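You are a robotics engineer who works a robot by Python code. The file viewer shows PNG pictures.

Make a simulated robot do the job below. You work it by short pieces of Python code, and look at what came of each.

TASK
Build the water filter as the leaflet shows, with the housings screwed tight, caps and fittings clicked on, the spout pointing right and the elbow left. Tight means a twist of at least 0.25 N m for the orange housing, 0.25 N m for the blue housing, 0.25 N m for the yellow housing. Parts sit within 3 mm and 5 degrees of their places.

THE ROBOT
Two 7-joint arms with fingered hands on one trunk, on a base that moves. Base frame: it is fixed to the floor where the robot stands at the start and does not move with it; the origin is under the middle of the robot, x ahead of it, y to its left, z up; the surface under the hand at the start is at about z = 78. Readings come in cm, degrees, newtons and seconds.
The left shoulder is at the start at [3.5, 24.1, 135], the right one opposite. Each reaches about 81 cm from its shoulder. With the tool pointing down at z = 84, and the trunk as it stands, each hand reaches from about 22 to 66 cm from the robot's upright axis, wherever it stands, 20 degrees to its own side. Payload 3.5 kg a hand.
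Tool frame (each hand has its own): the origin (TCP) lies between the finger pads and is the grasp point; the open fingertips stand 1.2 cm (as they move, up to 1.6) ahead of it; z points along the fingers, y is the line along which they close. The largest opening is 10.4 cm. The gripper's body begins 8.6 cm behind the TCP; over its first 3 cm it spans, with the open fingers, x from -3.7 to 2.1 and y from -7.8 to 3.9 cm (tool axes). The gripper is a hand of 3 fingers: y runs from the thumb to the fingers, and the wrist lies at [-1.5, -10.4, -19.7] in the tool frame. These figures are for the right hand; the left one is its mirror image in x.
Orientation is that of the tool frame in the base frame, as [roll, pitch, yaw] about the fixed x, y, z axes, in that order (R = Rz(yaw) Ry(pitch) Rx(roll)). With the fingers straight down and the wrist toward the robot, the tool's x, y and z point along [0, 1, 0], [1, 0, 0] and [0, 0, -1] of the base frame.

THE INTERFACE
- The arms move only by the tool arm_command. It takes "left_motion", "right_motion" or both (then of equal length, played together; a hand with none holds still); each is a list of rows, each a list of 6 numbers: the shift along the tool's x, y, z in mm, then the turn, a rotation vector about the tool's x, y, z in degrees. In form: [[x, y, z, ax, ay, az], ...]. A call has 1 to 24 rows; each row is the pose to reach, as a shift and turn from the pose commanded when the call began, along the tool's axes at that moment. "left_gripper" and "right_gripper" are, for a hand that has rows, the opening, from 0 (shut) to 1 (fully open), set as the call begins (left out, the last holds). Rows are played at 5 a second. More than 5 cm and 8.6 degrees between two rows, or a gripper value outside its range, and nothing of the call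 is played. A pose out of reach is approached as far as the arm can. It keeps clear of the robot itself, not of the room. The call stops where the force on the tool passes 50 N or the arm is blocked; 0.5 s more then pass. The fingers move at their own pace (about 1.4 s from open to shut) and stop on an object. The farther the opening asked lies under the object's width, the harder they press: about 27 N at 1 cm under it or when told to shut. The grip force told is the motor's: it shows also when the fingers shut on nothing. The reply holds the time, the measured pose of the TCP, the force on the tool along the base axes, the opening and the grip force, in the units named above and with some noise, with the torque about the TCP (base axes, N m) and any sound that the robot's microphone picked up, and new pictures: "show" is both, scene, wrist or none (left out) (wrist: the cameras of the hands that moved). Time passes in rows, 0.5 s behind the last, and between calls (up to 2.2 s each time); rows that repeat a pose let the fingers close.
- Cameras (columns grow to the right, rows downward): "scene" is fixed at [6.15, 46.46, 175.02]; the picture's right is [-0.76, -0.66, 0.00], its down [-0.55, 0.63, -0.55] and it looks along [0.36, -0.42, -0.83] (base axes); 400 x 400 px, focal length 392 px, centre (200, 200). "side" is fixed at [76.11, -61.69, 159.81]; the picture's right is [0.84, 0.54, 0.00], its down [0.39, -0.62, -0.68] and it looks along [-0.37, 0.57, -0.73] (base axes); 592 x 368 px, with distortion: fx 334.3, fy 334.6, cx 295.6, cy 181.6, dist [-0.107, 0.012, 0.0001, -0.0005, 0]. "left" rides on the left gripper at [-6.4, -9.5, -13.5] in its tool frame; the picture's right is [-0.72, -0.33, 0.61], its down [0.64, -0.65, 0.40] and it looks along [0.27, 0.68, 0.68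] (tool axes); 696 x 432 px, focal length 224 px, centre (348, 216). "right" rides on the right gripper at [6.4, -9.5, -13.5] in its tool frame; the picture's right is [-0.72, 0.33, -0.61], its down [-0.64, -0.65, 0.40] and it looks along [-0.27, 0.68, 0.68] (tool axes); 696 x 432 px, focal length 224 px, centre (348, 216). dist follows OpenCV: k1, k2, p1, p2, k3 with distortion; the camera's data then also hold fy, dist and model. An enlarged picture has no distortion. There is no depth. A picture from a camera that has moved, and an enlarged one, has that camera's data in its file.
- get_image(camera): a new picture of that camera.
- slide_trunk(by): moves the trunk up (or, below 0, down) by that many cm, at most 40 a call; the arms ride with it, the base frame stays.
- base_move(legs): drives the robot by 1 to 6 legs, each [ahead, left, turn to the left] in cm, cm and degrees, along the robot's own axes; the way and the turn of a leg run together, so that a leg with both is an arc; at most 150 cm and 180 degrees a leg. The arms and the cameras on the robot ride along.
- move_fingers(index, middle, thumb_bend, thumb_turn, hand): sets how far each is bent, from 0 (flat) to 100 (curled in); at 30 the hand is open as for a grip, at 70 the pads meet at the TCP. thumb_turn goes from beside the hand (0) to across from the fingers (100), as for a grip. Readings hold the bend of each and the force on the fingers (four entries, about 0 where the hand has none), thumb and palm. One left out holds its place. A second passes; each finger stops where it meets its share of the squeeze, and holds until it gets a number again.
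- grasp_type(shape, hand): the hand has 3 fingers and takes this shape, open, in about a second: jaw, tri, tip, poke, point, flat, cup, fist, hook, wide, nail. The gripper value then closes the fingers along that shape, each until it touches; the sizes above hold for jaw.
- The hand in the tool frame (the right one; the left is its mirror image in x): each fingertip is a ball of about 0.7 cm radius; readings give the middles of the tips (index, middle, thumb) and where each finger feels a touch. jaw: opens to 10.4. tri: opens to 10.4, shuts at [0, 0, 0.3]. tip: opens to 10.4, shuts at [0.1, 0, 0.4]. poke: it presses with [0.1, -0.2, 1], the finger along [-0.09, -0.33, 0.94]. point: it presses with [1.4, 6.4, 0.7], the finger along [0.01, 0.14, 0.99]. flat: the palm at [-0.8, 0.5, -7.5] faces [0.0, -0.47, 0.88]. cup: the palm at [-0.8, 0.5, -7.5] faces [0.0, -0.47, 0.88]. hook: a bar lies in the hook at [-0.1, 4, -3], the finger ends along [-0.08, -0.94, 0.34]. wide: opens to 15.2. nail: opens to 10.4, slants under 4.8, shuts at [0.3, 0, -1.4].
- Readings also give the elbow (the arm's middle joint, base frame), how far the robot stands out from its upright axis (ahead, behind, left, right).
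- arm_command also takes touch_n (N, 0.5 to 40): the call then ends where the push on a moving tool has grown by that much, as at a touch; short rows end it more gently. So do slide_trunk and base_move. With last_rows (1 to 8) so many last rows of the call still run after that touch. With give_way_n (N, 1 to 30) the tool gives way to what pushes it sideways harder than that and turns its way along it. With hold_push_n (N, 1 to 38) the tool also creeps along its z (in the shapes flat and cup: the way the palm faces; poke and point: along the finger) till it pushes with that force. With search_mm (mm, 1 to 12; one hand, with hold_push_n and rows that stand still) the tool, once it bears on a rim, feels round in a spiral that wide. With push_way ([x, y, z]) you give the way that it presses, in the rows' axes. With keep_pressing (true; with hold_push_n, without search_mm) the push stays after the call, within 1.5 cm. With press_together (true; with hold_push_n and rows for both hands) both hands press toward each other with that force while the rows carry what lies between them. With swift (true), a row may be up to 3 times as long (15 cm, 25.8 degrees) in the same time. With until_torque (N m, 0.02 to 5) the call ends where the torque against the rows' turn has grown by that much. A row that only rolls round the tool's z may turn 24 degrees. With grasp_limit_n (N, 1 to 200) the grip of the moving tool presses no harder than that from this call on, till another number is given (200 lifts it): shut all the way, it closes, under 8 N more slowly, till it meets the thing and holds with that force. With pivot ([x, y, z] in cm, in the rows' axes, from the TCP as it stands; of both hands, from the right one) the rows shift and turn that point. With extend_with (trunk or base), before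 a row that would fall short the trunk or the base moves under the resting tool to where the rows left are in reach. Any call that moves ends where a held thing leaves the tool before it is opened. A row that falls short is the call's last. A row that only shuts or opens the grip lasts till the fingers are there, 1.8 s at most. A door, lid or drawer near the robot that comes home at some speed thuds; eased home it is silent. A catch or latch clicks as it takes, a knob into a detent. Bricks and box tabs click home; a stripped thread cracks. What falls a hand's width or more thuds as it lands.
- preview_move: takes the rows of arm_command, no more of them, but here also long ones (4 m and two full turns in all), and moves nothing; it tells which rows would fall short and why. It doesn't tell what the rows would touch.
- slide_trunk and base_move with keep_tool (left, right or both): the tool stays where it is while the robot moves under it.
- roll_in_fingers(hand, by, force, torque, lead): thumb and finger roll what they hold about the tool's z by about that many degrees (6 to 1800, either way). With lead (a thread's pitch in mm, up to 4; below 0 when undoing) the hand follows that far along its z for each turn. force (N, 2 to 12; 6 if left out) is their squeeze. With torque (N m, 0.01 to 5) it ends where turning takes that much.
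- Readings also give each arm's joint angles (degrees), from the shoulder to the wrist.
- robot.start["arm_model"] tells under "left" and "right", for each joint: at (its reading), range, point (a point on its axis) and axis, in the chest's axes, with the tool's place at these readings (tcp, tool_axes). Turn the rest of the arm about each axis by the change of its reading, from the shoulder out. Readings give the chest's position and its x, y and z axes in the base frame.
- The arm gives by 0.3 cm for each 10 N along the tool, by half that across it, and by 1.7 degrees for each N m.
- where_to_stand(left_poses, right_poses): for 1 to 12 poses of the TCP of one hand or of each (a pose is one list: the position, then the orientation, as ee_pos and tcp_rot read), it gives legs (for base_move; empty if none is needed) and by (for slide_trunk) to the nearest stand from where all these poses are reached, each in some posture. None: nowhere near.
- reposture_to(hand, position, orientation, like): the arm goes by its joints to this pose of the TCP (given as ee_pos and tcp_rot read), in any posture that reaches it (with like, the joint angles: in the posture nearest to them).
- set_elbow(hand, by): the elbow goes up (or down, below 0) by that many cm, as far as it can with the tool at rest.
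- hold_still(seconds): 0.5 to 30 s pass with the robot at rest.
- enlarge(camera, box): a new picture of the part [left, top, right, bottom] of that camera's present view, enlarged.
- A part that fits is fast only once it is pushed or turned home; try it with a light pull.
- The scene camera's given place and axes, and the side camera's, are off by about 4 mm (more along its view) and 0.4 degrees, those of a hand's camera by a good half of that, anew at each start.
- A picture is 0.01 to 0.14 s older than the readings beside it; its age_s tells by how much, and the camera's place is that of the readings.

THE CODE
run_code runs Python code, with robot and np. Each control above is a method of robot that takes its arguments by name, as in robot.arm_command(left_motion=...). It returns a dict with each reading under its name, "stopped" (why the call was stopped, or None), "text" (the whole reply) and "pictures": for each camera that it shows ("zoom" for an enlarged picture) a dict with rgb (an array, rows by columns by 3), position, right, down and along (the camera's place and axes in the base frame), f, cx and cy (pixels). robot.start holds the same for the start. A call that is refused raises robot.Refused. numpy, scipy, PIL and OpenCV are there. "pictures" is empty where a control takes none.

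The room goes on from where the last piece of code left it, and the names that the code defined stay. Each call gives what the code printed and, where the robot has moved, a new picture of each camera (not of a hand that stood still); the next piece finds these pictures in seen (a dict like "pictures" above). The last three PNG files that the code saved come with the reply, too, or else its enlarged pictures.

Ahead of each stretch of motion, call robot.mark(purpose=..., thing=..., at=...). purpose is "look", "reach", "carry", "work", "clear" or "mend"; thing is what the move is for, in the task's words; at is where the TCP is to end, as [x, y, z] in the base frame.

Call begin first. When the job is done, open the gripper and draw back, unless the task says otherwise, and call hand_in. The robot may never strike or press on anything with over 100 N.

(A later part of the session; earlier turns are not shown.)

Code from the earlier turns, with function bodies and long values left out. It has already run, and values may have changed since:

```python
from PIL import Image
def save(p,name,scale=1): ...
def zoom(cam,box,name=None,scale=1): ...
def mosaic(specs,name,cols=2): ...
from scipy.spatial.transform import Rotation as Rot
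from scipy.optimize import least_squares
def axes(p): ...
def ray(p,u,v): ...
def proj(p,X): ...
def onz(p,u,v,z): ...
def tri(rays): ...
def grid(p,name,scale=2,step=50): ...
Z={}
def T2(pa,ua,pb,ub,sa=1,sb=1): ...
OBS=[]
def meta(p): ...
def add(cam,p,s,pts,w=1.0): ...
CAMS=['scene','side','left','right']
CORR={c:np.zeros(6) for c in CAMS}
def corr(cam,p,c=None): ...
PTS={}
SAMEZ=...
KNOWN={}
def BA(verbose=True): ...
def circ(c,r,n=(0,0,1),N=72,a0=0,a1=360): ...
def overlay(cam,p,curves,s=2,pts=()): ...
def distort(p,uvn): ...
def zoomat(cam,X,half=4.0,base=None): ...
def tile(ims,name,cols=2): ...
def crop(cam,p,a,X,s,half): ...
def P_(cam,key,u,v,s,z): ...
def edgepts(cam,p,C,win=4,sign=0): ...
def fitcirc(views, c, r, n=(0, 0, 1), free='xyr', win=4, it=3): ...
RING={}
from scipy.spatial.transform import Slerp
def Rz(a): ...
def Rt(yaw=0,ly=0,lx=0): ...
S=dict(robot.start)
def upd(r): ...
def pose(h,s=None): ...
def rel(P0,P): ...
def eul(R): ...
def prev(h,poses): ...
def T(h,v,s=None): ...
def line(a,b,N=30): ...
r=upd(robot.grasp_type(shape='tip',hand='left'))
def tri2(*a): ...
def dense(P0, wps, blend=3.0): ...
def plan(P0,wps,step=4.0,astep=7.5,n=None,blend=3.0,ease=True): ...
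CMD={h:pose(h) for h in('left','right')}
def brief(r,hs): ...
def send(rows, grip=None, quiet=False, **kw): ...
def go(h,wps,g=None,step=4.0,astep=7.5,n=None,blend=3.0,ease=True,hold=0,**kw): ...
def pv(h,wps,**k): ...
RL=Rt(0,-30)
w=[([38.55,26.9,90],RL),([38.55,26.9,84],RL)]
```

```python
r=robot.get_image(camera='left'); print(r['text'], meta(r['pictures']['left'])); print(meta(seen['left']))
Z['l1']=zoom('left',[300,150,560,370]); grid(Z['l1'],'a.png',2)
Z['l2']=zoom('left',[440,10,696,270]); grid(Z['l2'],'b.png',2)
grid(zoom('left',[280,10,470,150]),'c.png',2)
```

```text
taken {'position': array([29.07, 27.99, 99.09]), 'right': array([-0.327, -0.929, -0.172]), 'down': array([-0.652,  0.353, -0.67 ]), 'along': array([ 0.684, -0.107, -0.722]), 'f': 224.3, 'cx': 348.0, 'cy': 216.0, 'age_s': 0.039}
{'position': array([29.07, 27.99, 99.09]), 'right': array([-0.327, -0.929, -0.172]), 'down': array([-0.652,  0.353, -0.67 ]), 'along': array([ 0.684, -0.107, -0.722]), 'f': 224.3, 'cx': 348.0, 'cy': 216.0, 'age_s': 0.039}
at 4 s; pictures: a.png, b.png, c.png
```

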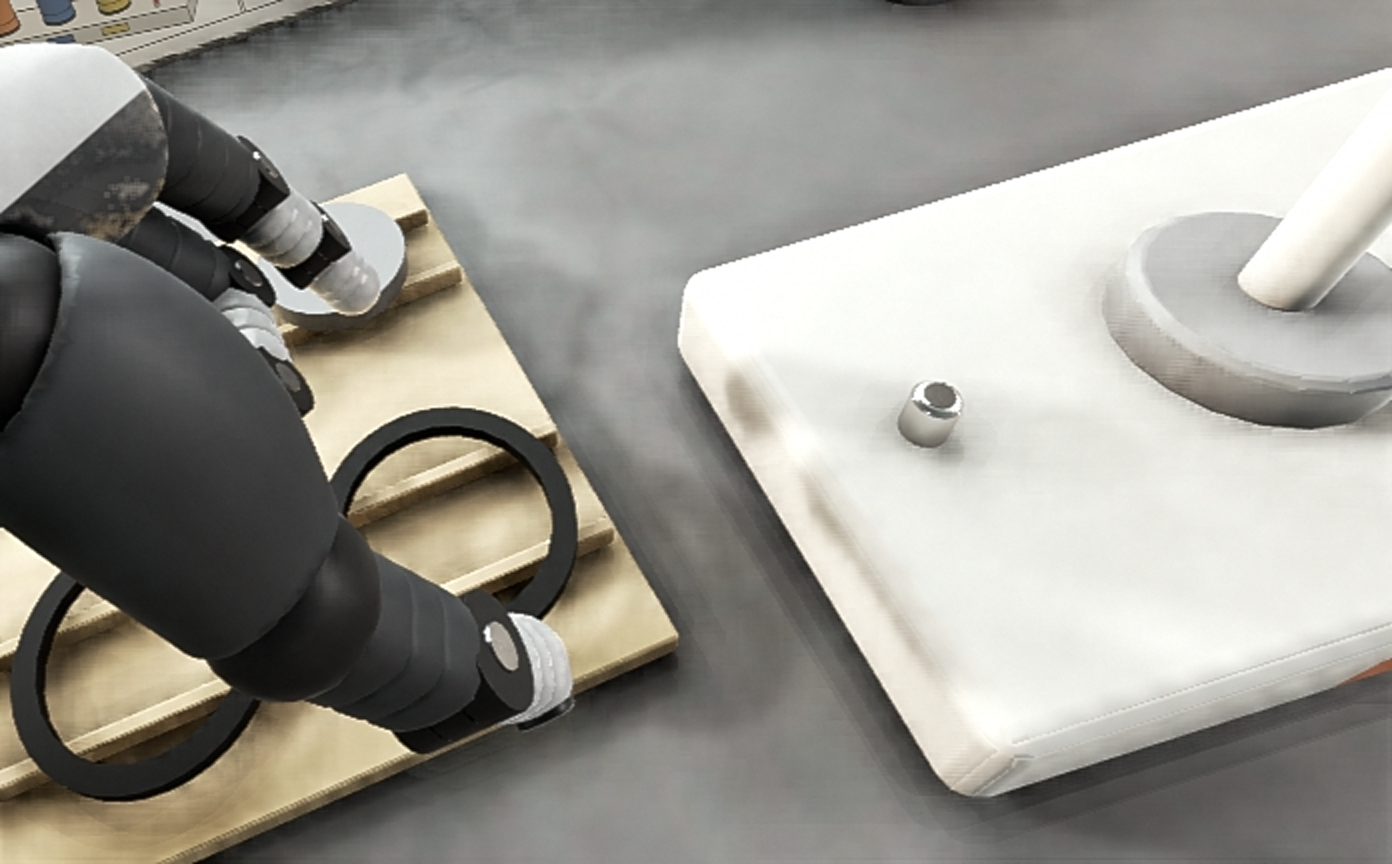

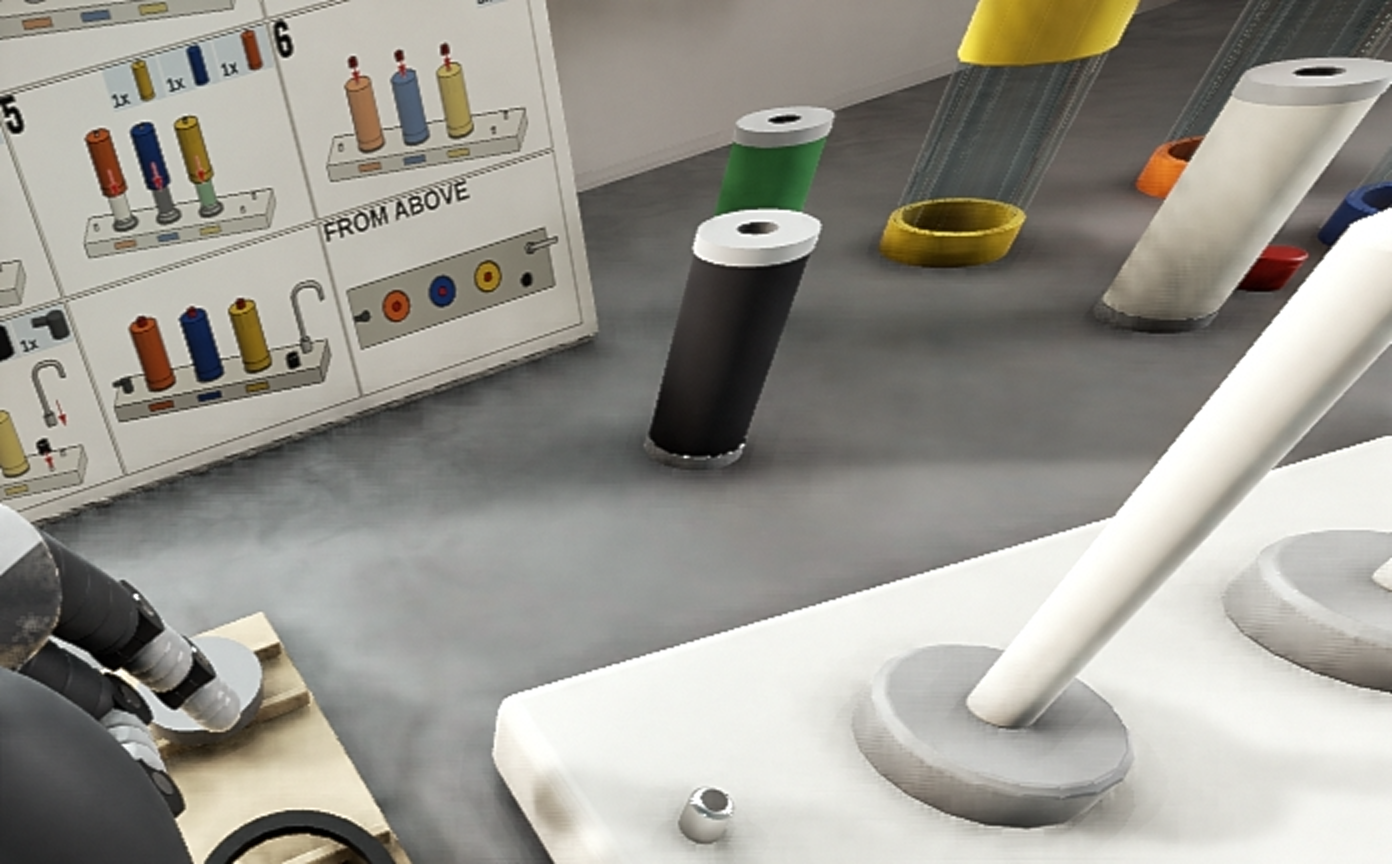

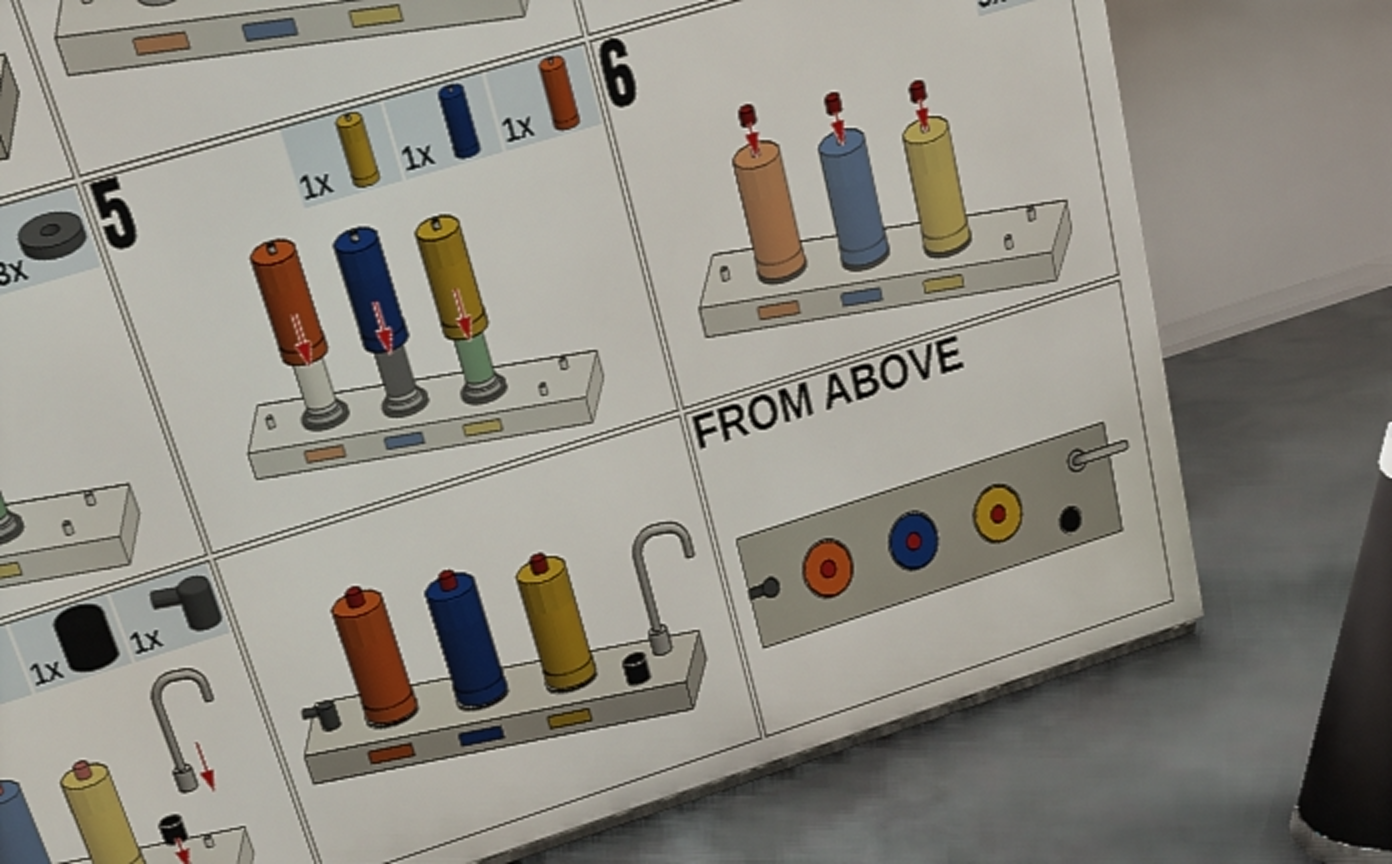

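```python
MOUNT={}
for h,k in(('left','l_tray'),('right','r_fit')):
    P,R=pose(h,robot.start); p=Z[k]
    print(p['position'],p['right'],p['down'],p['along'])
    MOUNT[h]=(R.T@(np.array(p['position'])-P),axes(p)@R); print(MOUNT[h])
def toolfrom(h,p):
    m,A=MOUNT[h]; R=axes(p).T@A
    return np.array(p['position'])-R@m,R
P,R=toolfrom('left',Z['l1']);print(P,eul(R))
q=corr('left',Z['l1'])
for n,uv in dict(nipL=(939,395),t1=(405,174),t2=(678,637)).items(): print(n,proj(q,PTS[n])*2,uv)
q=corr('left',Z['l2'])
for n,uv in dict(nipL=(713,800),black=(758,228),green=(785,119),white=(1318,71)).items(): print(n,proj(q,PTS[n])*2,uv)
print(fitcirc([('left',Z['l1'],-120,20,1)],RING['r1'],2.99,free='xy'),RING['r1'])
```

```text
[ 32.7  41.8 122.4] [-0.325 -0.72  -0.613] [-0.653  0.64  -0.405] [ 0.684  0.269 -0.678]
(array([ -6.49,  -9.52, -13.47]), array([[-0.72 , -0.325,  0.613],
       [ 0.64 , -0.653,  0.405],
       [ 0.268,  0.684,  0.678]]))
[ 34.99 -28.99 121.56] [ 0.327 -0.719  0.614] [-0.653 -0.641 -0.403] [ 0.683 -0.269 -0.679]
(array([  6.366,  -9.4  , -13.621]), array([[-0.72 ,  0.327, -0.612],
       [-0.641, -0.653,  0.404],
       [-0.267,  0.684,  0.679]]))
[38.586 26.881 84.177] [np.float64(-179.98709375974448), np.float64(29.934672001294484), np.float64(89.93814032201364)]
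nipL [[944.84  402.124]] (939, 395)
t1 [[405.593 179.446]] (405, 174)
t2 [[683.159 646.111]] (678, 637)
nipL [[718.558 805.521]] (713, 800)
black [[756.04  230.556]] (758, 228)
green [[780.986 120.891]] (785, 119)
white [[1312.992   74.099]] (1318, 71)
(array([38.792, 26.451, 79.854]), np.float64(2.99), array([0., 0., 1.]), np.float64(0.00590082316462448), 85) [38.538 26.489 79.854]
at 4 s; pictures: none, as the robot has not moved
```

```python
add('left',Z['l1'],2,dict(nipL=(939,395),t1=(405,174),t2=(678,637)))
add('left',Z['l2'],2,dict(nipL=(713,800),black=(758,228),green=(785,119),white=(1318,71)))
def addcirc(cam,p,name,c,r,a0=0,a1=360,sg=0,win=4,n=(0,0,1),w=1.0):
    o=fitcirc([(cam,p,a0,a1,sg)],c,r,n,free='xy',win=win)
    u,v=proj(corr(cam,p),o[0])[0]; OBS.append((cam,meta(p),name,u,v,w)); return o
for k in RING:
    for cam,key,a0,a1 in(('left','l_tray',0,360),('scene','sc_tray',-120,50),('side','sd_tray',40,200)):
        addcirc(cam,Z[key],k,RING[k],2.99,a0,a1,1)
print(addcirc('left',Z['l1'],'r1',[38.79,26.45,79.85],2.99,-100,20,1))
SAMEZ.append(['r1','r2','r3'])
KNOWN['fb1']=(np.array([np.nan,np.nan,78.6]),0.15)
BA()
tips=np.array(S['left_fingertips'])
ims=[]
for cam in('scene','side'):
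    p=zoomat(cam,pose('left')[0],7)
    ims.append(overlay(cam,p,[circ(PTS['r1'],3)],2,pts=list(T('left',tips))))
Image.fromarray(ims[0]).save('a.png');Image.fromarray(ims[1]).save('b.png')
```

```text
(array([38.793, 26.448, 79.85 ]), np.float64(2.99), array([0., 0., 1.]), np.float64(0.004456618618631225), 84)
scene [ 0.147 -0.119  0.399  0.379 -0.366  0.076]
side [ 0.124 -0.547 -0.191 -0.081 -0.211 -0.242]
left [-0.068  0.177  0.172  0.106 -0.31  -0.229]
right [ 0.026 -0.034  0.118  0.001  0.179  0.091]
black [52.921  1.345 87.021] sd [0.16 0.09 0.11] e 0.02
blu [ 49.279 -34.603  91.113] sd [0.16 0.12 0.1 ] e 0.04
capA [ 50.076 -26.596  79.311] sd [0.16 0.11 0.12] e 0.03
capB [ 40.891 -32.717  79.323] sd [0.16 0.12 0.12] e 0.04
capC [ 51.879 -40.62   79.292] sd [0.17 0.13 0.12] e 0.08
d1 [47.631 26.608 80.257] sd [0.16 0.11 0.12] e 0.01
d2 [45.555 32.892 80.163] sd [0.16 0.12 0.13] e 0.01
d3 [47.638 41.201 80.258] sd [0.17 0.13 0.12] e 0.02
elb [ 34.176 -32.995  81.141] sd [0.16 0.13 0.12] e 0.03
fb1 [ 30.733 -28.075  78.682] sd [0.16 0.12 0.12] e 0.04
fb2 [ 37.681 -28.061  78.646] sd [0.16 0.12 0.12] e 0.11
fb3 [ 37.66  -49.951  78.667] sd [0.17 0.16 0.12] e 0.05
fb4 [ 30.738 -49.998  78.68 ] sd [0.16 0.16 0.12] e 0.04
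green [62.325 -8.869 87.036] sd [0.17 0.09 0.11] e 0.03
knob [ 34.189 -37.966  81.17 ] sd [0.16 0.13 0.12] e 0.02
nipL [35.678 16.918 82.694] sd [0.16 0.1  0.12] e 0.02
nipS [ 34.48  -21.526  82.695] sd [0.15 0.11 0.12] e 0.04
ora [ 58.839 -37.129  91.11 ] sd [0.17 0.12 0.1 ] e 0.01
post1 [34.93  10.008 93.048] sd [0.15 0.1  0.1 ] e 0.01
post2 [33.891 -0.407 93.063] sd [0.15 0.1  0.1 ] e 0.02
post3 [ 32.756 -10.811  93.055] sd [0.15 0.1  0.1 ] e 0.0
r1 [38.653 26.586 79.908] sd [0.16 0.11 0.12] e 0.02
r2 [38.643 33.894 79.903] sd [0.16 0.12 0.13] e 0.01
r3 [38.03  41.311 79.9  ] sd [0.16 0.13 0.13] e 0.02
t1 [51.628 22.938 78.684] sd [0.16 0.1  0.12] e 0.05
t2 [34.692 22.913 78.663] sd [0.16 0.11 0.12] e 0.02
t3 [34.684 44.797 78.672] sd [0.17 0.14 0.12] e 0.03
t4 [51.602 44.882 78.672] sd [0.17 0.14 0.12] e 0.02
white [ 50.563 -21.227  87.026] sd [0.16 0.1  0.11] e 0.02
yel [ 61.662 -22.395  91.106] sd [0.17 0.1  0.1 ] e 0.02
rms 0.027083431553603272
at 4 s; pictures: a.png, b.png
```

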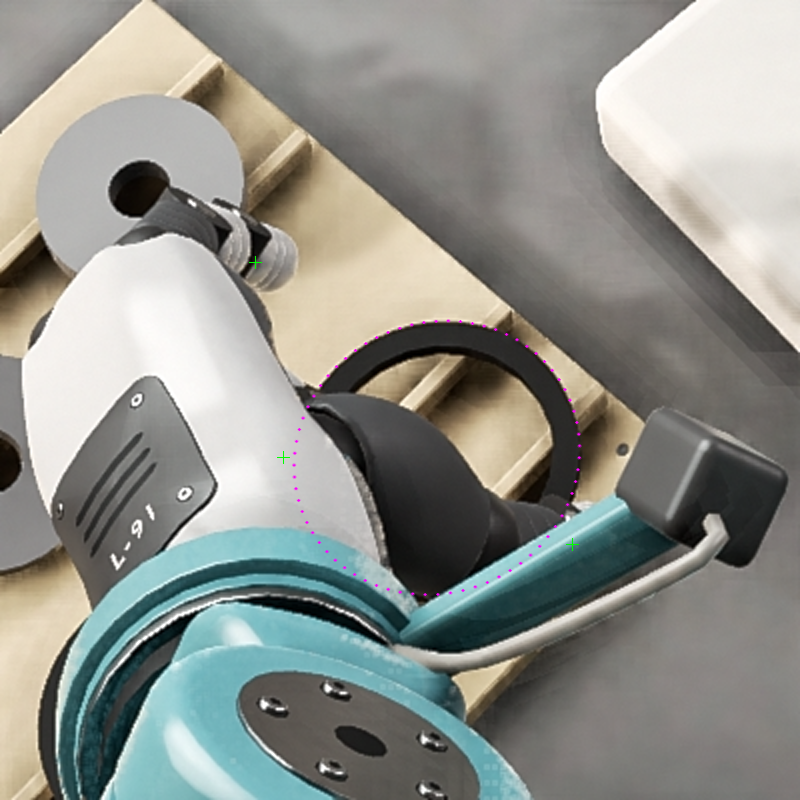

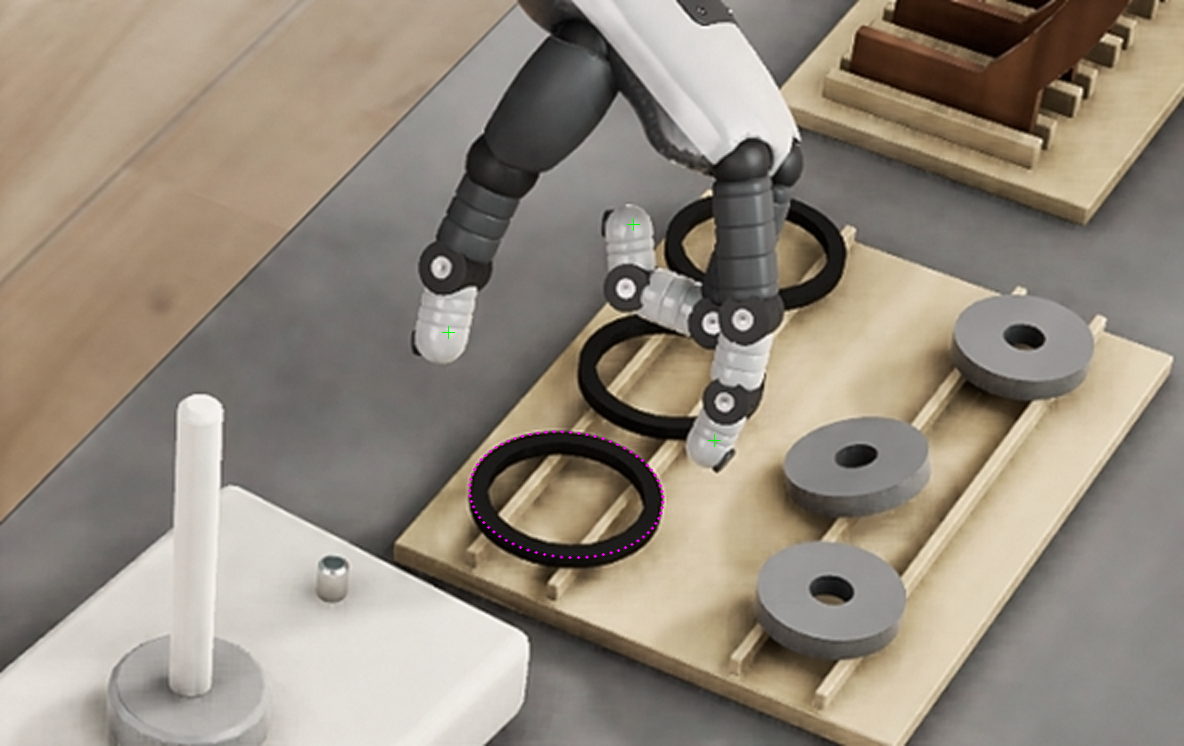

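```python
def ball(cam,p,X,r=0.7,N=40):
    o=corr(cam,p)['position']; n=(np.array(X)-o); n/=np.linalg.norm(n)
    e1=np.cross(n,[0.3,0.2,1]);e1/=np.linalg.norm(e1);e2=np.cross(n,e1)
    t=np.linspace(0,2*np.pi,N,endpoint=False)
    return np.array(X)+r*(np.outer(np.cos(t),e1)+np.outer(np.sin(t),e2))
def now(h):
    p=robot.get_image(camera=h)['pictures'][h]
    m=np.array([-6.4 if h=='left' else 6.4,-9.5,-13.5]); R=axes(p).T@MOUNT[h][1]
    return np.array(p['position'])-R@MOUNT[h][0],R
TIPV=[]
ims=[]
for h in('left','right'):
    P,R=now(h); print(h,P,eul(R))
    tips=P+np.array(S[h+'_fingertips'])@R.T
    for j in (0,2):
        for cam in ('scene','side',h):
            p=zoomat(cam,tips[j],2.0)
            q=corr(cam,p); pxcm=np.linalg.norm(np.diff(proj(q,ball(cam,p,tips[j]))[[0,20]],axis=0))/1.4
            s=100/pxcm
            a=overlay(cam,p,[ball(cam,p,tips[j],N=20)],s,pts=[tips[j]])
            ims.append(crop(cam,p,a,tips[j],s,150)); TIPV.append((h,j,cam,p,s,tips[j]))
tile(ims,'a.png',3)
```

```text
left [38.586 26.881 84.177] [np.float64(-179.98709375974448), np.float64(29.934672001294484), np.float64(89.93814032201364)]
right [ 44.392 -35.391 107.962] [np.float64(179.99224682566927), np.float64(0.10282831468051083), np.float64(90.00053468910265)]
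at 4 s; pictures: a.png
```

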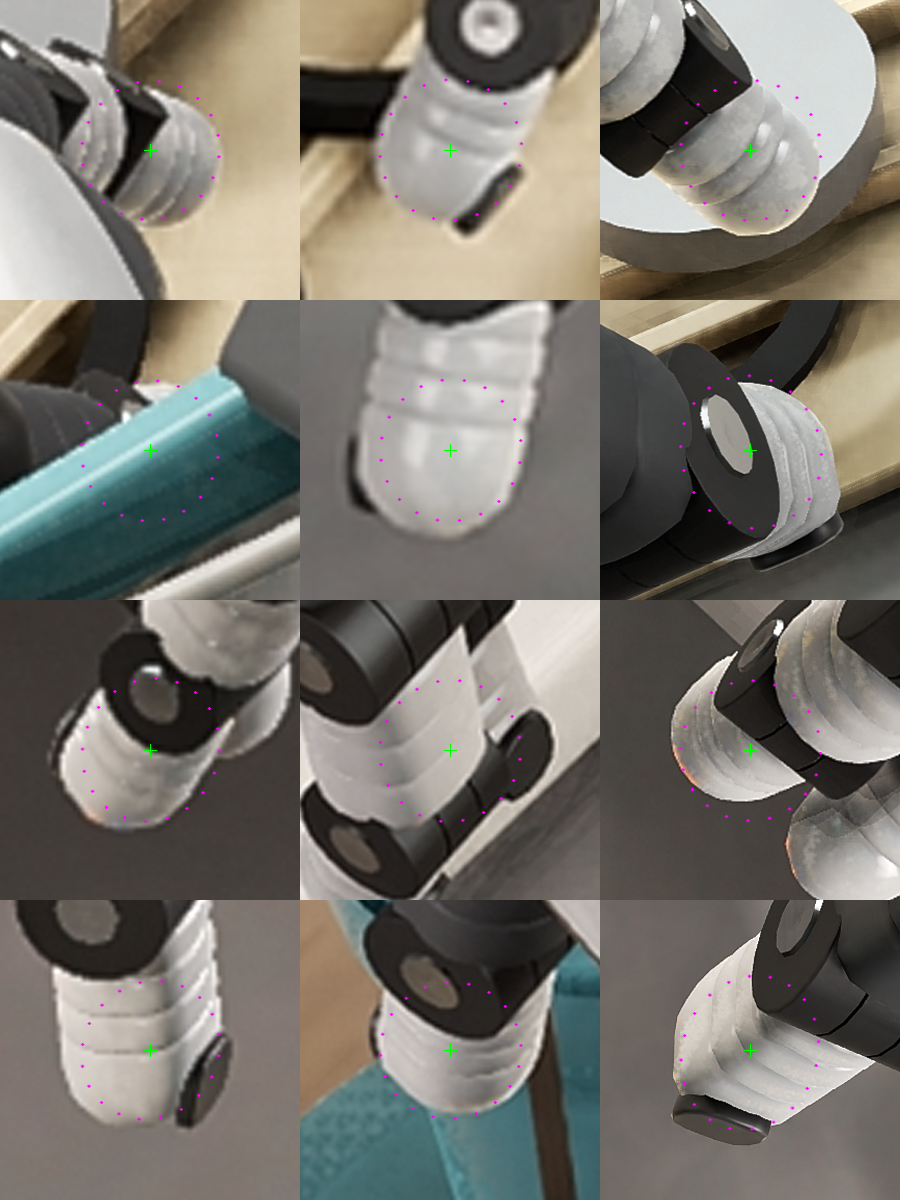

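```python
off={('left',0,'scene'):(5,8),('left',0,'side'):(-5,2),('left',0,'left'):(0,12),('left',2,'side'):(-9,5),('left',2,'left'):(0,7),
     ('right',0,'scene'):(-20,10),('right',0,'right'):(-10,-15),('right',2,'scene'):(-12,0),('right',2,'side'):(7,-15),('right',2,'right'):(0,0)}
for h,j,cam,p,s,X in TIPV:
    if (h,j,cam) in off:
        u,v=proj(corr(cam,p),X)[0]+np.array(off[h,j,cam])/s
        n='tip%s%d'%(h,j); OBS.append((cam,meta(p),n,u,v,0.6)); KNOWN[n]=(X,0.1)
BA(False); print(CORR); print({k:PTS[k] for k in('r1','r2','r3','post1','post2','post3','t1','nipL')})
print({k:PTS[k]-KNOWN[k][0] for k in KNOWN})
def sync(h): CMD[h]=now(h); return CMD[h]
def tcp_for(X,R,v): return np.array(X,float)-R@np.array(v,float)
sync('left')
G=tcp_for(PTS['r1']+[0,0,-0.15],RL,[0,0,0.35]); print(G)
robot.mark(purpose='reach',thing='first seal ring',at=list(map(float,G)))
go('left',[(G,RL)],step=2.0)
r=send({'left':[CMD['left']]*3},{'left':0.0},grasp_limit_n=8)
```

```text
rms 0.027759233404296795
{'scene': array([ 0.19 , -0.095,  0.352,  0.419, -0.378,  0.115]), 'side': array([ 0.071, -0.477, -0.284, -0.058, -0.192, -0.219]), 'left': array([-0.032,  0.154,  0.166,  0.16 , -0.339, -0.204]), 'right': array([ 0.062, -0.025,  0.11 , -0.042,  0.237,  0.095])}
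{'r1': array([38.678, 26.554, 79.923]), 'r2': array([38.671, 33.865, 79.919]), 'r3': array([38.062, 41.284, 79.917]), 'post1': array([34.94 ,  9.968, 93.058]), 'post2': array([33.896, -0.454, 93.072]), 'post3': array([ 32.757, -10.864,  93.064]), 't1': array([51.661, 22.897, 78.699]), 'nipL': array([35.695, 16.88 , 82.705])}
{'fb1': array([  nan,   nan, 0.095]), 'tipleft0': array([-0.04 , -0.009, -0.055]), 'tipleft2': array([-0.037, -0.032, -0.05 ]), 'tipright0': array([ 0.085,  0.095, -0.015]), 'tipright2': array([0.005, 0.039, 0.082])}
[38.678 26.729 80.076]
t 4.8 stopped: None
  left pos [38.51, 26.82, 79.9] rot [-179.8, 29.9, 90.1] F [0.0, -0.1, -0.2] M [0.0, 0.0, -0.02] open 7.68 grip 0.0 ff [0.1, 0.1, 0.1, 0.1, 0.0, 0.0] tips [[-0.04, 4.49, 0.37], [0.86, -0.41, -4.67], [-0.02, -4.66, 0.25]]
   | left joints allow a turn about the tool's z of: [60.0, -60.0]
t 6.5 stopped: None
  left pos [38.51, 26.82, 79.93] rot [-179.7, 29.9, 90.1] F [-0.1, -0.2, 0.1] M [-0.02, -0.02, 0.0] open 5.47 grip 7.8 ff [7.3, 0.0, 0.1, 0.0, 7.6, 0.0] tips [[0.0, 3.48, 0.32], [0.92, -0.44, -5.18], [-0.11, -3.53, 0.32]]
   | left_mean force: [0.09, 0.0, -0.04]
   | left_touch: [[0.04, 3.01, 0.44], -, [-0.11, -3.12, 0.39]]
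   | right_mean force: [-0.04, -0.18, -0.07]
   | left joints allow a turn about the tool's z of: [60.0, -60.0]
at 6 s; pictures: scene, left, side
```

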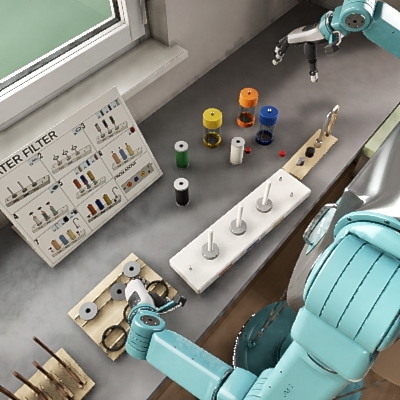

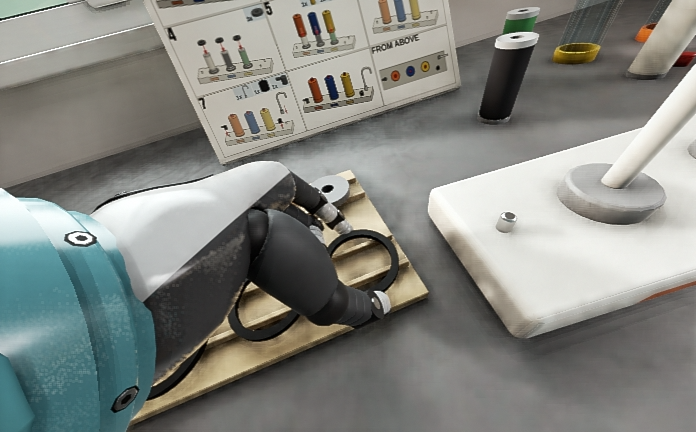

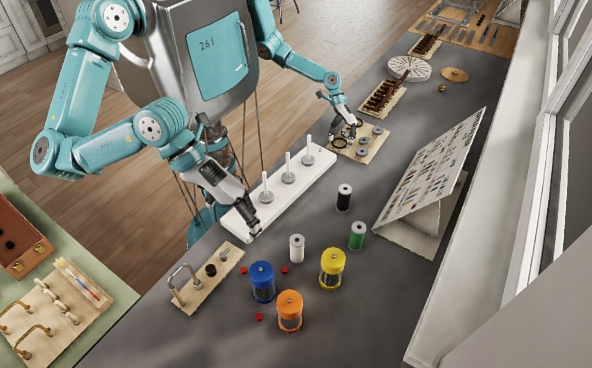

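```python
print(now('left')[0],eul(now('left')[1]),CMD['left'][0])
def look(X,half,curves=(),cams=('scene','side','left'),name='a.png',pts=(),size=500,cols=3):
    ims=[];out={}
    for cam in cams:
        p=zoomat(cam,X,half); out[cam]=p
        q=corr(cam,p); b=proj(q,ball(cam,p,X,1.0)); pxcm=np.mean(np.linalg.norm(b-proj(q,X),axis=1))
        s=size/2/half/pxcm
        a=overlay(cam,p,curves,s,pts=pts); ims.append(crop(cam,p,a,X,s,size/2))
    tile(ims,name,min(cols,len(ims))); return out
V=look(PTS['r1'],5,[circ(PTS['r1'],2.99,N=36)])
```

```text
[38.715 27.03  80.005] [np.float64(-179.8420416045065), np.float64(29.89236814047899), np.float64(90.1197906197876)] [38.678 26.729 80.076]
at 6 s; pictures: a.png
```

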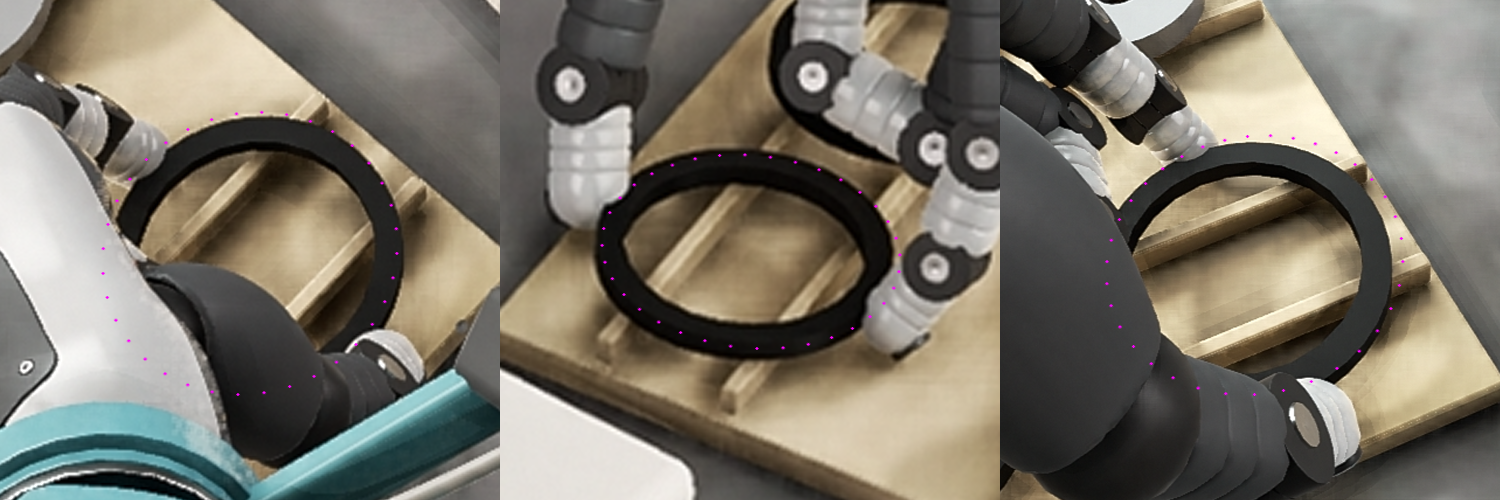

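```python
POFF={}
def pkey(cam,p): return (cam,)+tuple(np.round(np.array(p['position'],float),2))
def corr(cam,p,c=None):
    c=CORR[cam] if c is None else c
    A=axes(p); q=dict(p)
    o=POFF.get(pkey(cam,p),np.zeros(6))
    c=c+np.concatenate([A@o[:3],o[3:]])
    q['position']=np.array(p['position'])+A.T@c[:3]
    B=Rot.from_rotvec(np.radians(c[3:])).as_matrix().T@A
    q['right'],q['down'],q['along']=B
    return q
def BA(verbose=False):
    names=sorted({o[2] for o in OBS})
    names=[n for n in names if len({pkey(o[0],o[1]) for o in OBS if o[2]==n})>1 or n in KNOWN]
    obs=[o for o in OBS if o[2] in names]
    keys=sorted({pkey(o[0],o[1]) for o in obs if o[0] in('left','right')}); K=len(keys)
    X0=[PTS[n] if n in PTS else (np.nan_to_num(KNOWN[n][0],nan=80) if n in KNOWN else tri([ray(corr(o[0],o[1]),o[3],o[4]) for o in obs if o[2]==n])[0]) for n in names]
    idx={n:i for i,n in enumerate(names)}
    Aa=np.array([axes(o[1]) for o in obs]); Pp=np.array([o[1]['position'] for o in obs],float)
    ci=np.array([CAMS.index(o[0]) for o in obs]); pi=np.array([idx[o[2]] for o in obs])
    ki=np.array([keys.index(pkey(o[0],o[1])) if o[0] in('left','right') else K for o in obs])
    uv=np.array([[(o[3]-o[1]['cx'])/o[1]['f'],(o[4]-o[1]['cy'])/o[1]['f']] for o in obs]); W=np.array([o[5] for o in obs])
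    sig={'scene':[.3,.3,.6,.3,.3,.3],'side':[.3,.3,.6,.3,.3,.3],'left':[.18,.18,.3,.2,.2,.2],'right':[.18,.18,.3,.2,.2,.2]}
    n0=24+6*K
    def rep(x):
        C=x[:24].reshape(4,6);O=np.vstack([x[24:n0].reshape(K,6),np.zeros(6)]);X=x[n0:].reshape(-1,3)
        Rs=Rot.from_rotvec(np.radians(C[ci,3:]+O[ki,3:])).as_matrix()
        c=np.einsum('nij,nj->ni',Aa,X[pi]-Pp-O[ki,:3])-C[ci,:3]
        c=np.einsum('nji,nj->ni',Rs,c)
        return (c[:,:2]/c[:,2:]-uv)*c[:,2:]*(c[:,2:]/np.linalg.norm(c,axis=1)[:,None])
    def f(x):
        C=x[:24].reshape(4,6);X=x[n0:].reshape(-1,3)
        e=(rep(x)*W[:,None]/0.025).ravel(); e=np.sign(e)*np.sqrt(8*(np.sqrt(1+e*e/4)-1)+1e-12)
        r=[e]+[C[i]/np.array(sig[c]) for i,c in enumerate(CAMS)]+[(x[24:n0].reshape(K,6)/np.array([.1,.1,.1,.07,.07,.07])).ravel()]
        for g in SAMEZ:
            z=np.array([X[idx[n],2] for n in g if n in idx]); r.append((z-z.mean())/0.02)
        for n,(k,s) in KNOWN.items():
            if n in idx: r.append(np.nan_to_num((X[idx[n]]-k)/s))
        return np.concatenate(r)
    x0=np.concatenate([np.concatenate([CORR[c] for c in CAMS]),np.ravel([POFF.get(k,np.zeros(6)) for k in keys]),np.ravel(X0)])
    s=least_squares(f,x0)
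    for i,c in enumerate(CAMS): CORR[c]=s.x[i*6:i*6+6]
    for i,k in enumerate(keys): POFF[k]=s.x[24+6*i:30+6*i]
    for n in names: PTS[n]=s.x[n0+3*idx[n]:n0+3+3*idx[n]]
    e=np.linalg.norm(rep(s.x),axis=1)
    print('rms',np.sqrt((e**2).mean()),'worst',[(obs[i][0],obs[i][2],round(e[i],2)) for i in np.argsort(-e)[:4]])
    if verbose:
        for c in CAMS: print(c,CORR[c])
        for k in keys: print(k,POFF[k])
Z['l3']=zoom('left',[330,150,560,340]); grid(Z['l3'],'a.png',2)
Z['l4']=zoom('left',[460,10,696,240]); grid(Z['l4'],'b.png',2)
```

```text
at 6 s; pictures: a.png, b.png
```

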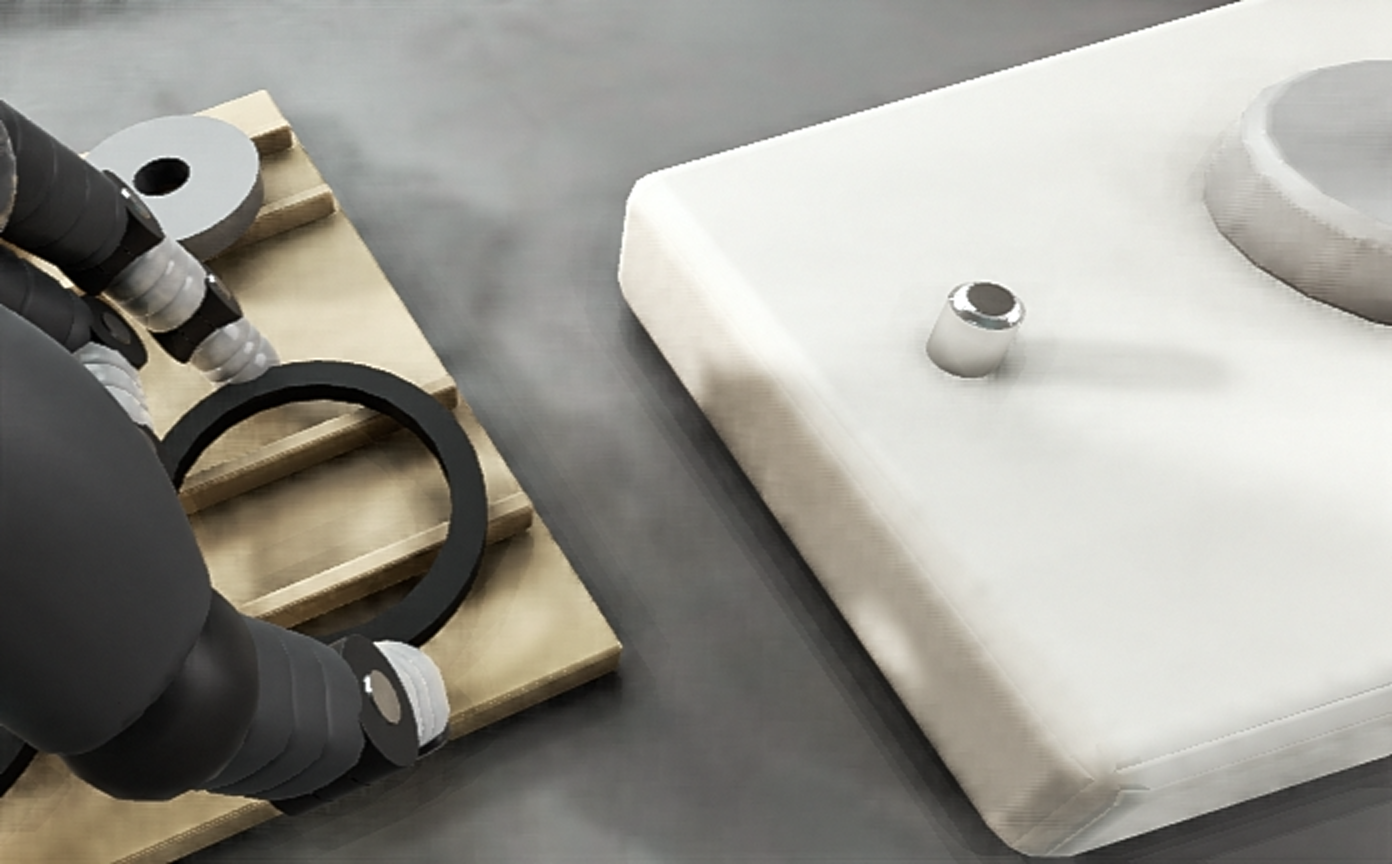

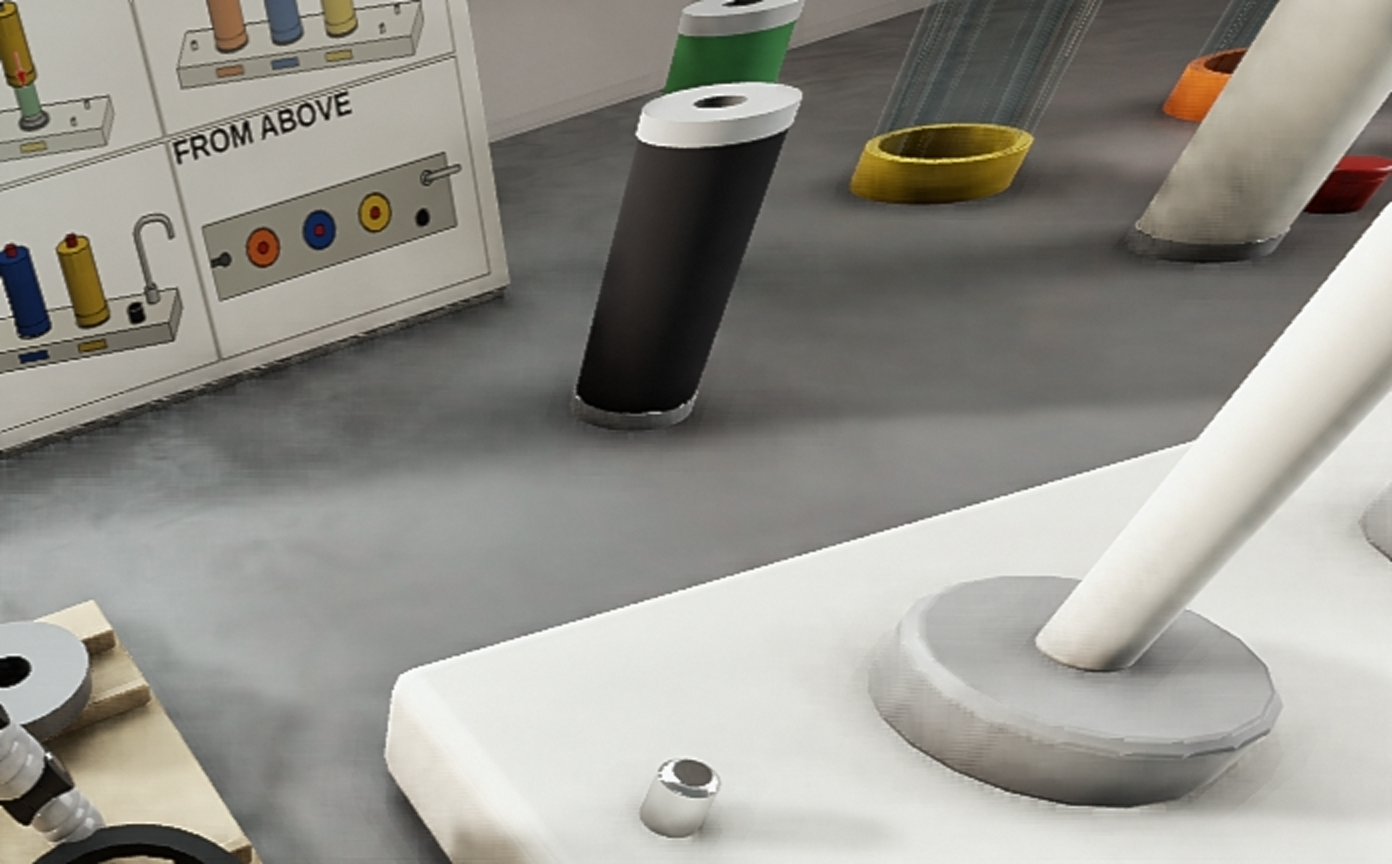

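```python
add('left',Z['l3'],2,dict(nipL=(991,299),t1=(264,90),t2=(622,648),d1=(162,177)))
add('left',Z['l4'],2,dict(nipL=(691,773),black=(721,102)))
for k in ('tipleft0','tipleft2','tipright0','tipright2'): KNOWN[k]=(KNOWN[k][0],0.13)
BA(True)
print({k:PTS[k] for k in('r1','r2','r3','post1','post2','post3','t1','nipL')})
o=fitcirc([('left',V['left'],-110,20,1),('scene',V['scene'],-130,10,1),('side',V['side'],60,160,1)],PTS['r1']+[-.12,0,0],2.99,free='xyz',win=5);print(o)
for cam,a0,a1 in(('left',-110,20),('scene',-130,10),('side',60,160)): print(cam,fitcirc([(cam,V[cam],a0,a1,1)],o[0],2.99,free='xy')[0])
ringnow=o[0]
def truepose(h,p):
    q=corr(h,p,np.zeros(6)); return toolfrom(h,q)
print('true tcp by camera',truepose('left',Z['l3'])[0],truepose('left',Z['l1'])[0],'cmd',CMD['left'][0])
dR=CMD['left'][0]-ringnow; print('tcp-ring',dR)
def over(i,z): return np.array([*PTS['post%d'%i][:2],z])
G=over(1,84.6)+dR
w=[(CMD['left'][0]+[0,0,9],RL,4),(over(1,97.0)+dR+[0.6,4,0],RL,3),(over(1,96.0)+dR,RL,1.5),(over(1,88)+dR,RL)]
pv('left',w)
robot.mark(purpose='carry',thing='first seal ring',at=list(map(float,over(1,82.4))))
go('left',w)
print(S['left_elbow'])
```

```text
rms 0.025760000734846855 worst [('scene', 'fb2', np.float64(0.12)), ('side', 'fb2', np.float64(0.1)), ('right', 'capC', np.float64(0.08)), ('side', 'fb3', np.float64(0.06))]
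scene [ 0.091 -0.163  0.381  0.386 -0.311  0.16 ]
side [ 0.005 -0.409 -0.306 -0.044 -0.167 -0.146]
left [ 0.018  0.058  0.186  0.094 -0.191 -0.123]
right [ 0.05   0.017  0.133 -0.073  0.202  0.144]
('left', np.float64(29.07), np.float64(27.99), np.float64(99.09)) [-0.007  0.07  -0.029 -0.046 -0.059 -0.049]
('left', np.float64(29.23), np.float64(28.11), np.float64(94.94)) [-0.083 -0.163  0.01   0.009  0.051 -0.017]
('left', np.float64(32.7), np.float64(41.8), np.float64(122.4)) [ 0.091  0.084  0.039  0.049 -0.016  0.051]
('right', np.float64(34.99), np.float64(-29.0), np.float64(121.57)) [ 0.029  0.019 -0.023  0.001  0.     0.005]
('right', np.float64(34.99), np.float64(-28.99), np.float64(121.56)) [-0.017 -0.037  0.02  -0.01   0.024  0.013]
{'r1': array([38.704, 26.526, 79.888]), 'r2': array([38.711, 33.84 , 79.882]), 'r3': array([38.115, 41.264, 79.879]), 'post1': array([34.957,  9.942, 93.028]), 'post2': array([33.899, -0.481, 93.046]), 'post3': array([ 32.745, -10.891,  93.036]), 't1': array([51.683, 22.858, 78.663]), 'nipL': array([35.713, 16.848, 82.678])}
(array([38.541, 26.542, 79.963]), np.float64(2.99), array([0., 0., 1.]), np.float64(0.004958805351273909), 258)
left [38.538 26.542 79.963]
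scene [38.542 26.539 79.963]
side [38.549 26.546 79.963]
true tcp by camera [38.628 26.851 80.014] [38.573 26.97  84.142] cmd [38.678 26.729 80.076]
tcp-ring [0.136 0.187 0.113]
11 rows: every row is in reach
left fingertips at the last pose, as now bent (base frame): [[38.4, 10.0, 87.7], [34.6, 13.6, 92.1], [31.4, 10.0, 87.8]]
t 9.2 stopped: None
  left pos [35.09, 10.15, 88.08] rot [179.9, 30.2, 90.0] F [0.8, 0.0, -0.2] M [-0.01, -0.01, 0.01] open 5.45 grip 7.5 ff [7.2, 0.0, 0.0, 0.0, 7.1, 0.0] tips [[0.0, 3.48, 0.32], [0.83, -0.24, -5.89], [-0.05, -3.53, 0.27]]
   | left_touch: [[0.06, 2.95, 0.41], -, [-0.08, -2.97, 0.28]]
   | left joints allow a turn about the tool's z of: [40.0, -20.0]
[-2.1, 29.98, 105.75]
at 9 s; pictures: scene, left, side
```

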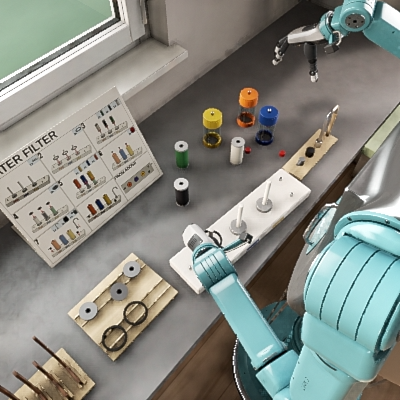

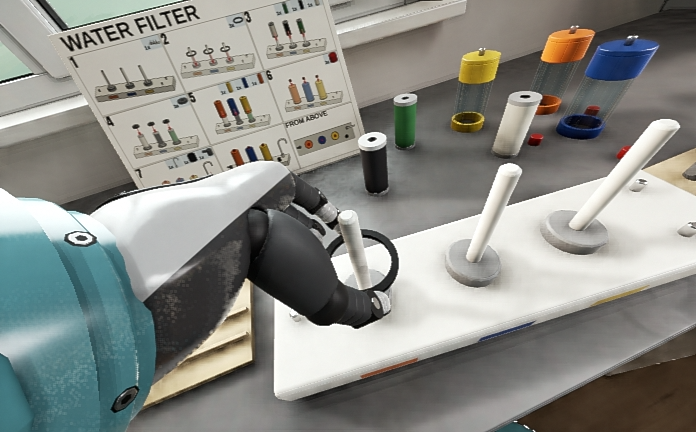

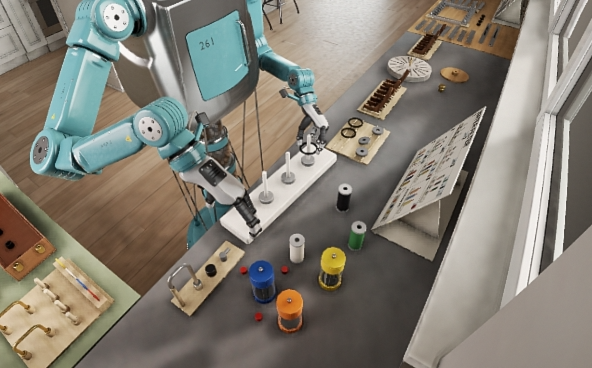

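```python
Z['l5']=zoom('left',[330,20,696,260]); grid(Z['l5'],'b.png',2)
V=look(over(1,88),6,[circ(over(1,88),2.99,N=36),circ(over(1,81.6),2.33,N=36),circ(over(1,93.03),.45,N=12)],size=600)
q=corr('left',Z['l5'])
for n in['post1','post2','post3','black','green','white','yel','ora','blu','nipS','capA']: print(n,np.round(proj(q,PTS[n])[0]*2,1))
```

```text
post1 [141.4 707.6]
post2 [730.1 534. ]
post3 [1293.7  373.1]
black [227.2 428. ]
green [346.1 278.9]
white [779.2 273.7]
yel [625.1 100.9]
ora [957.2  20.8]
blu [1167.5   57.1]
nipS [1200.7  581. ]
capA [820.2 418.5]
at 9 s; pictures: b.png, a.png
```

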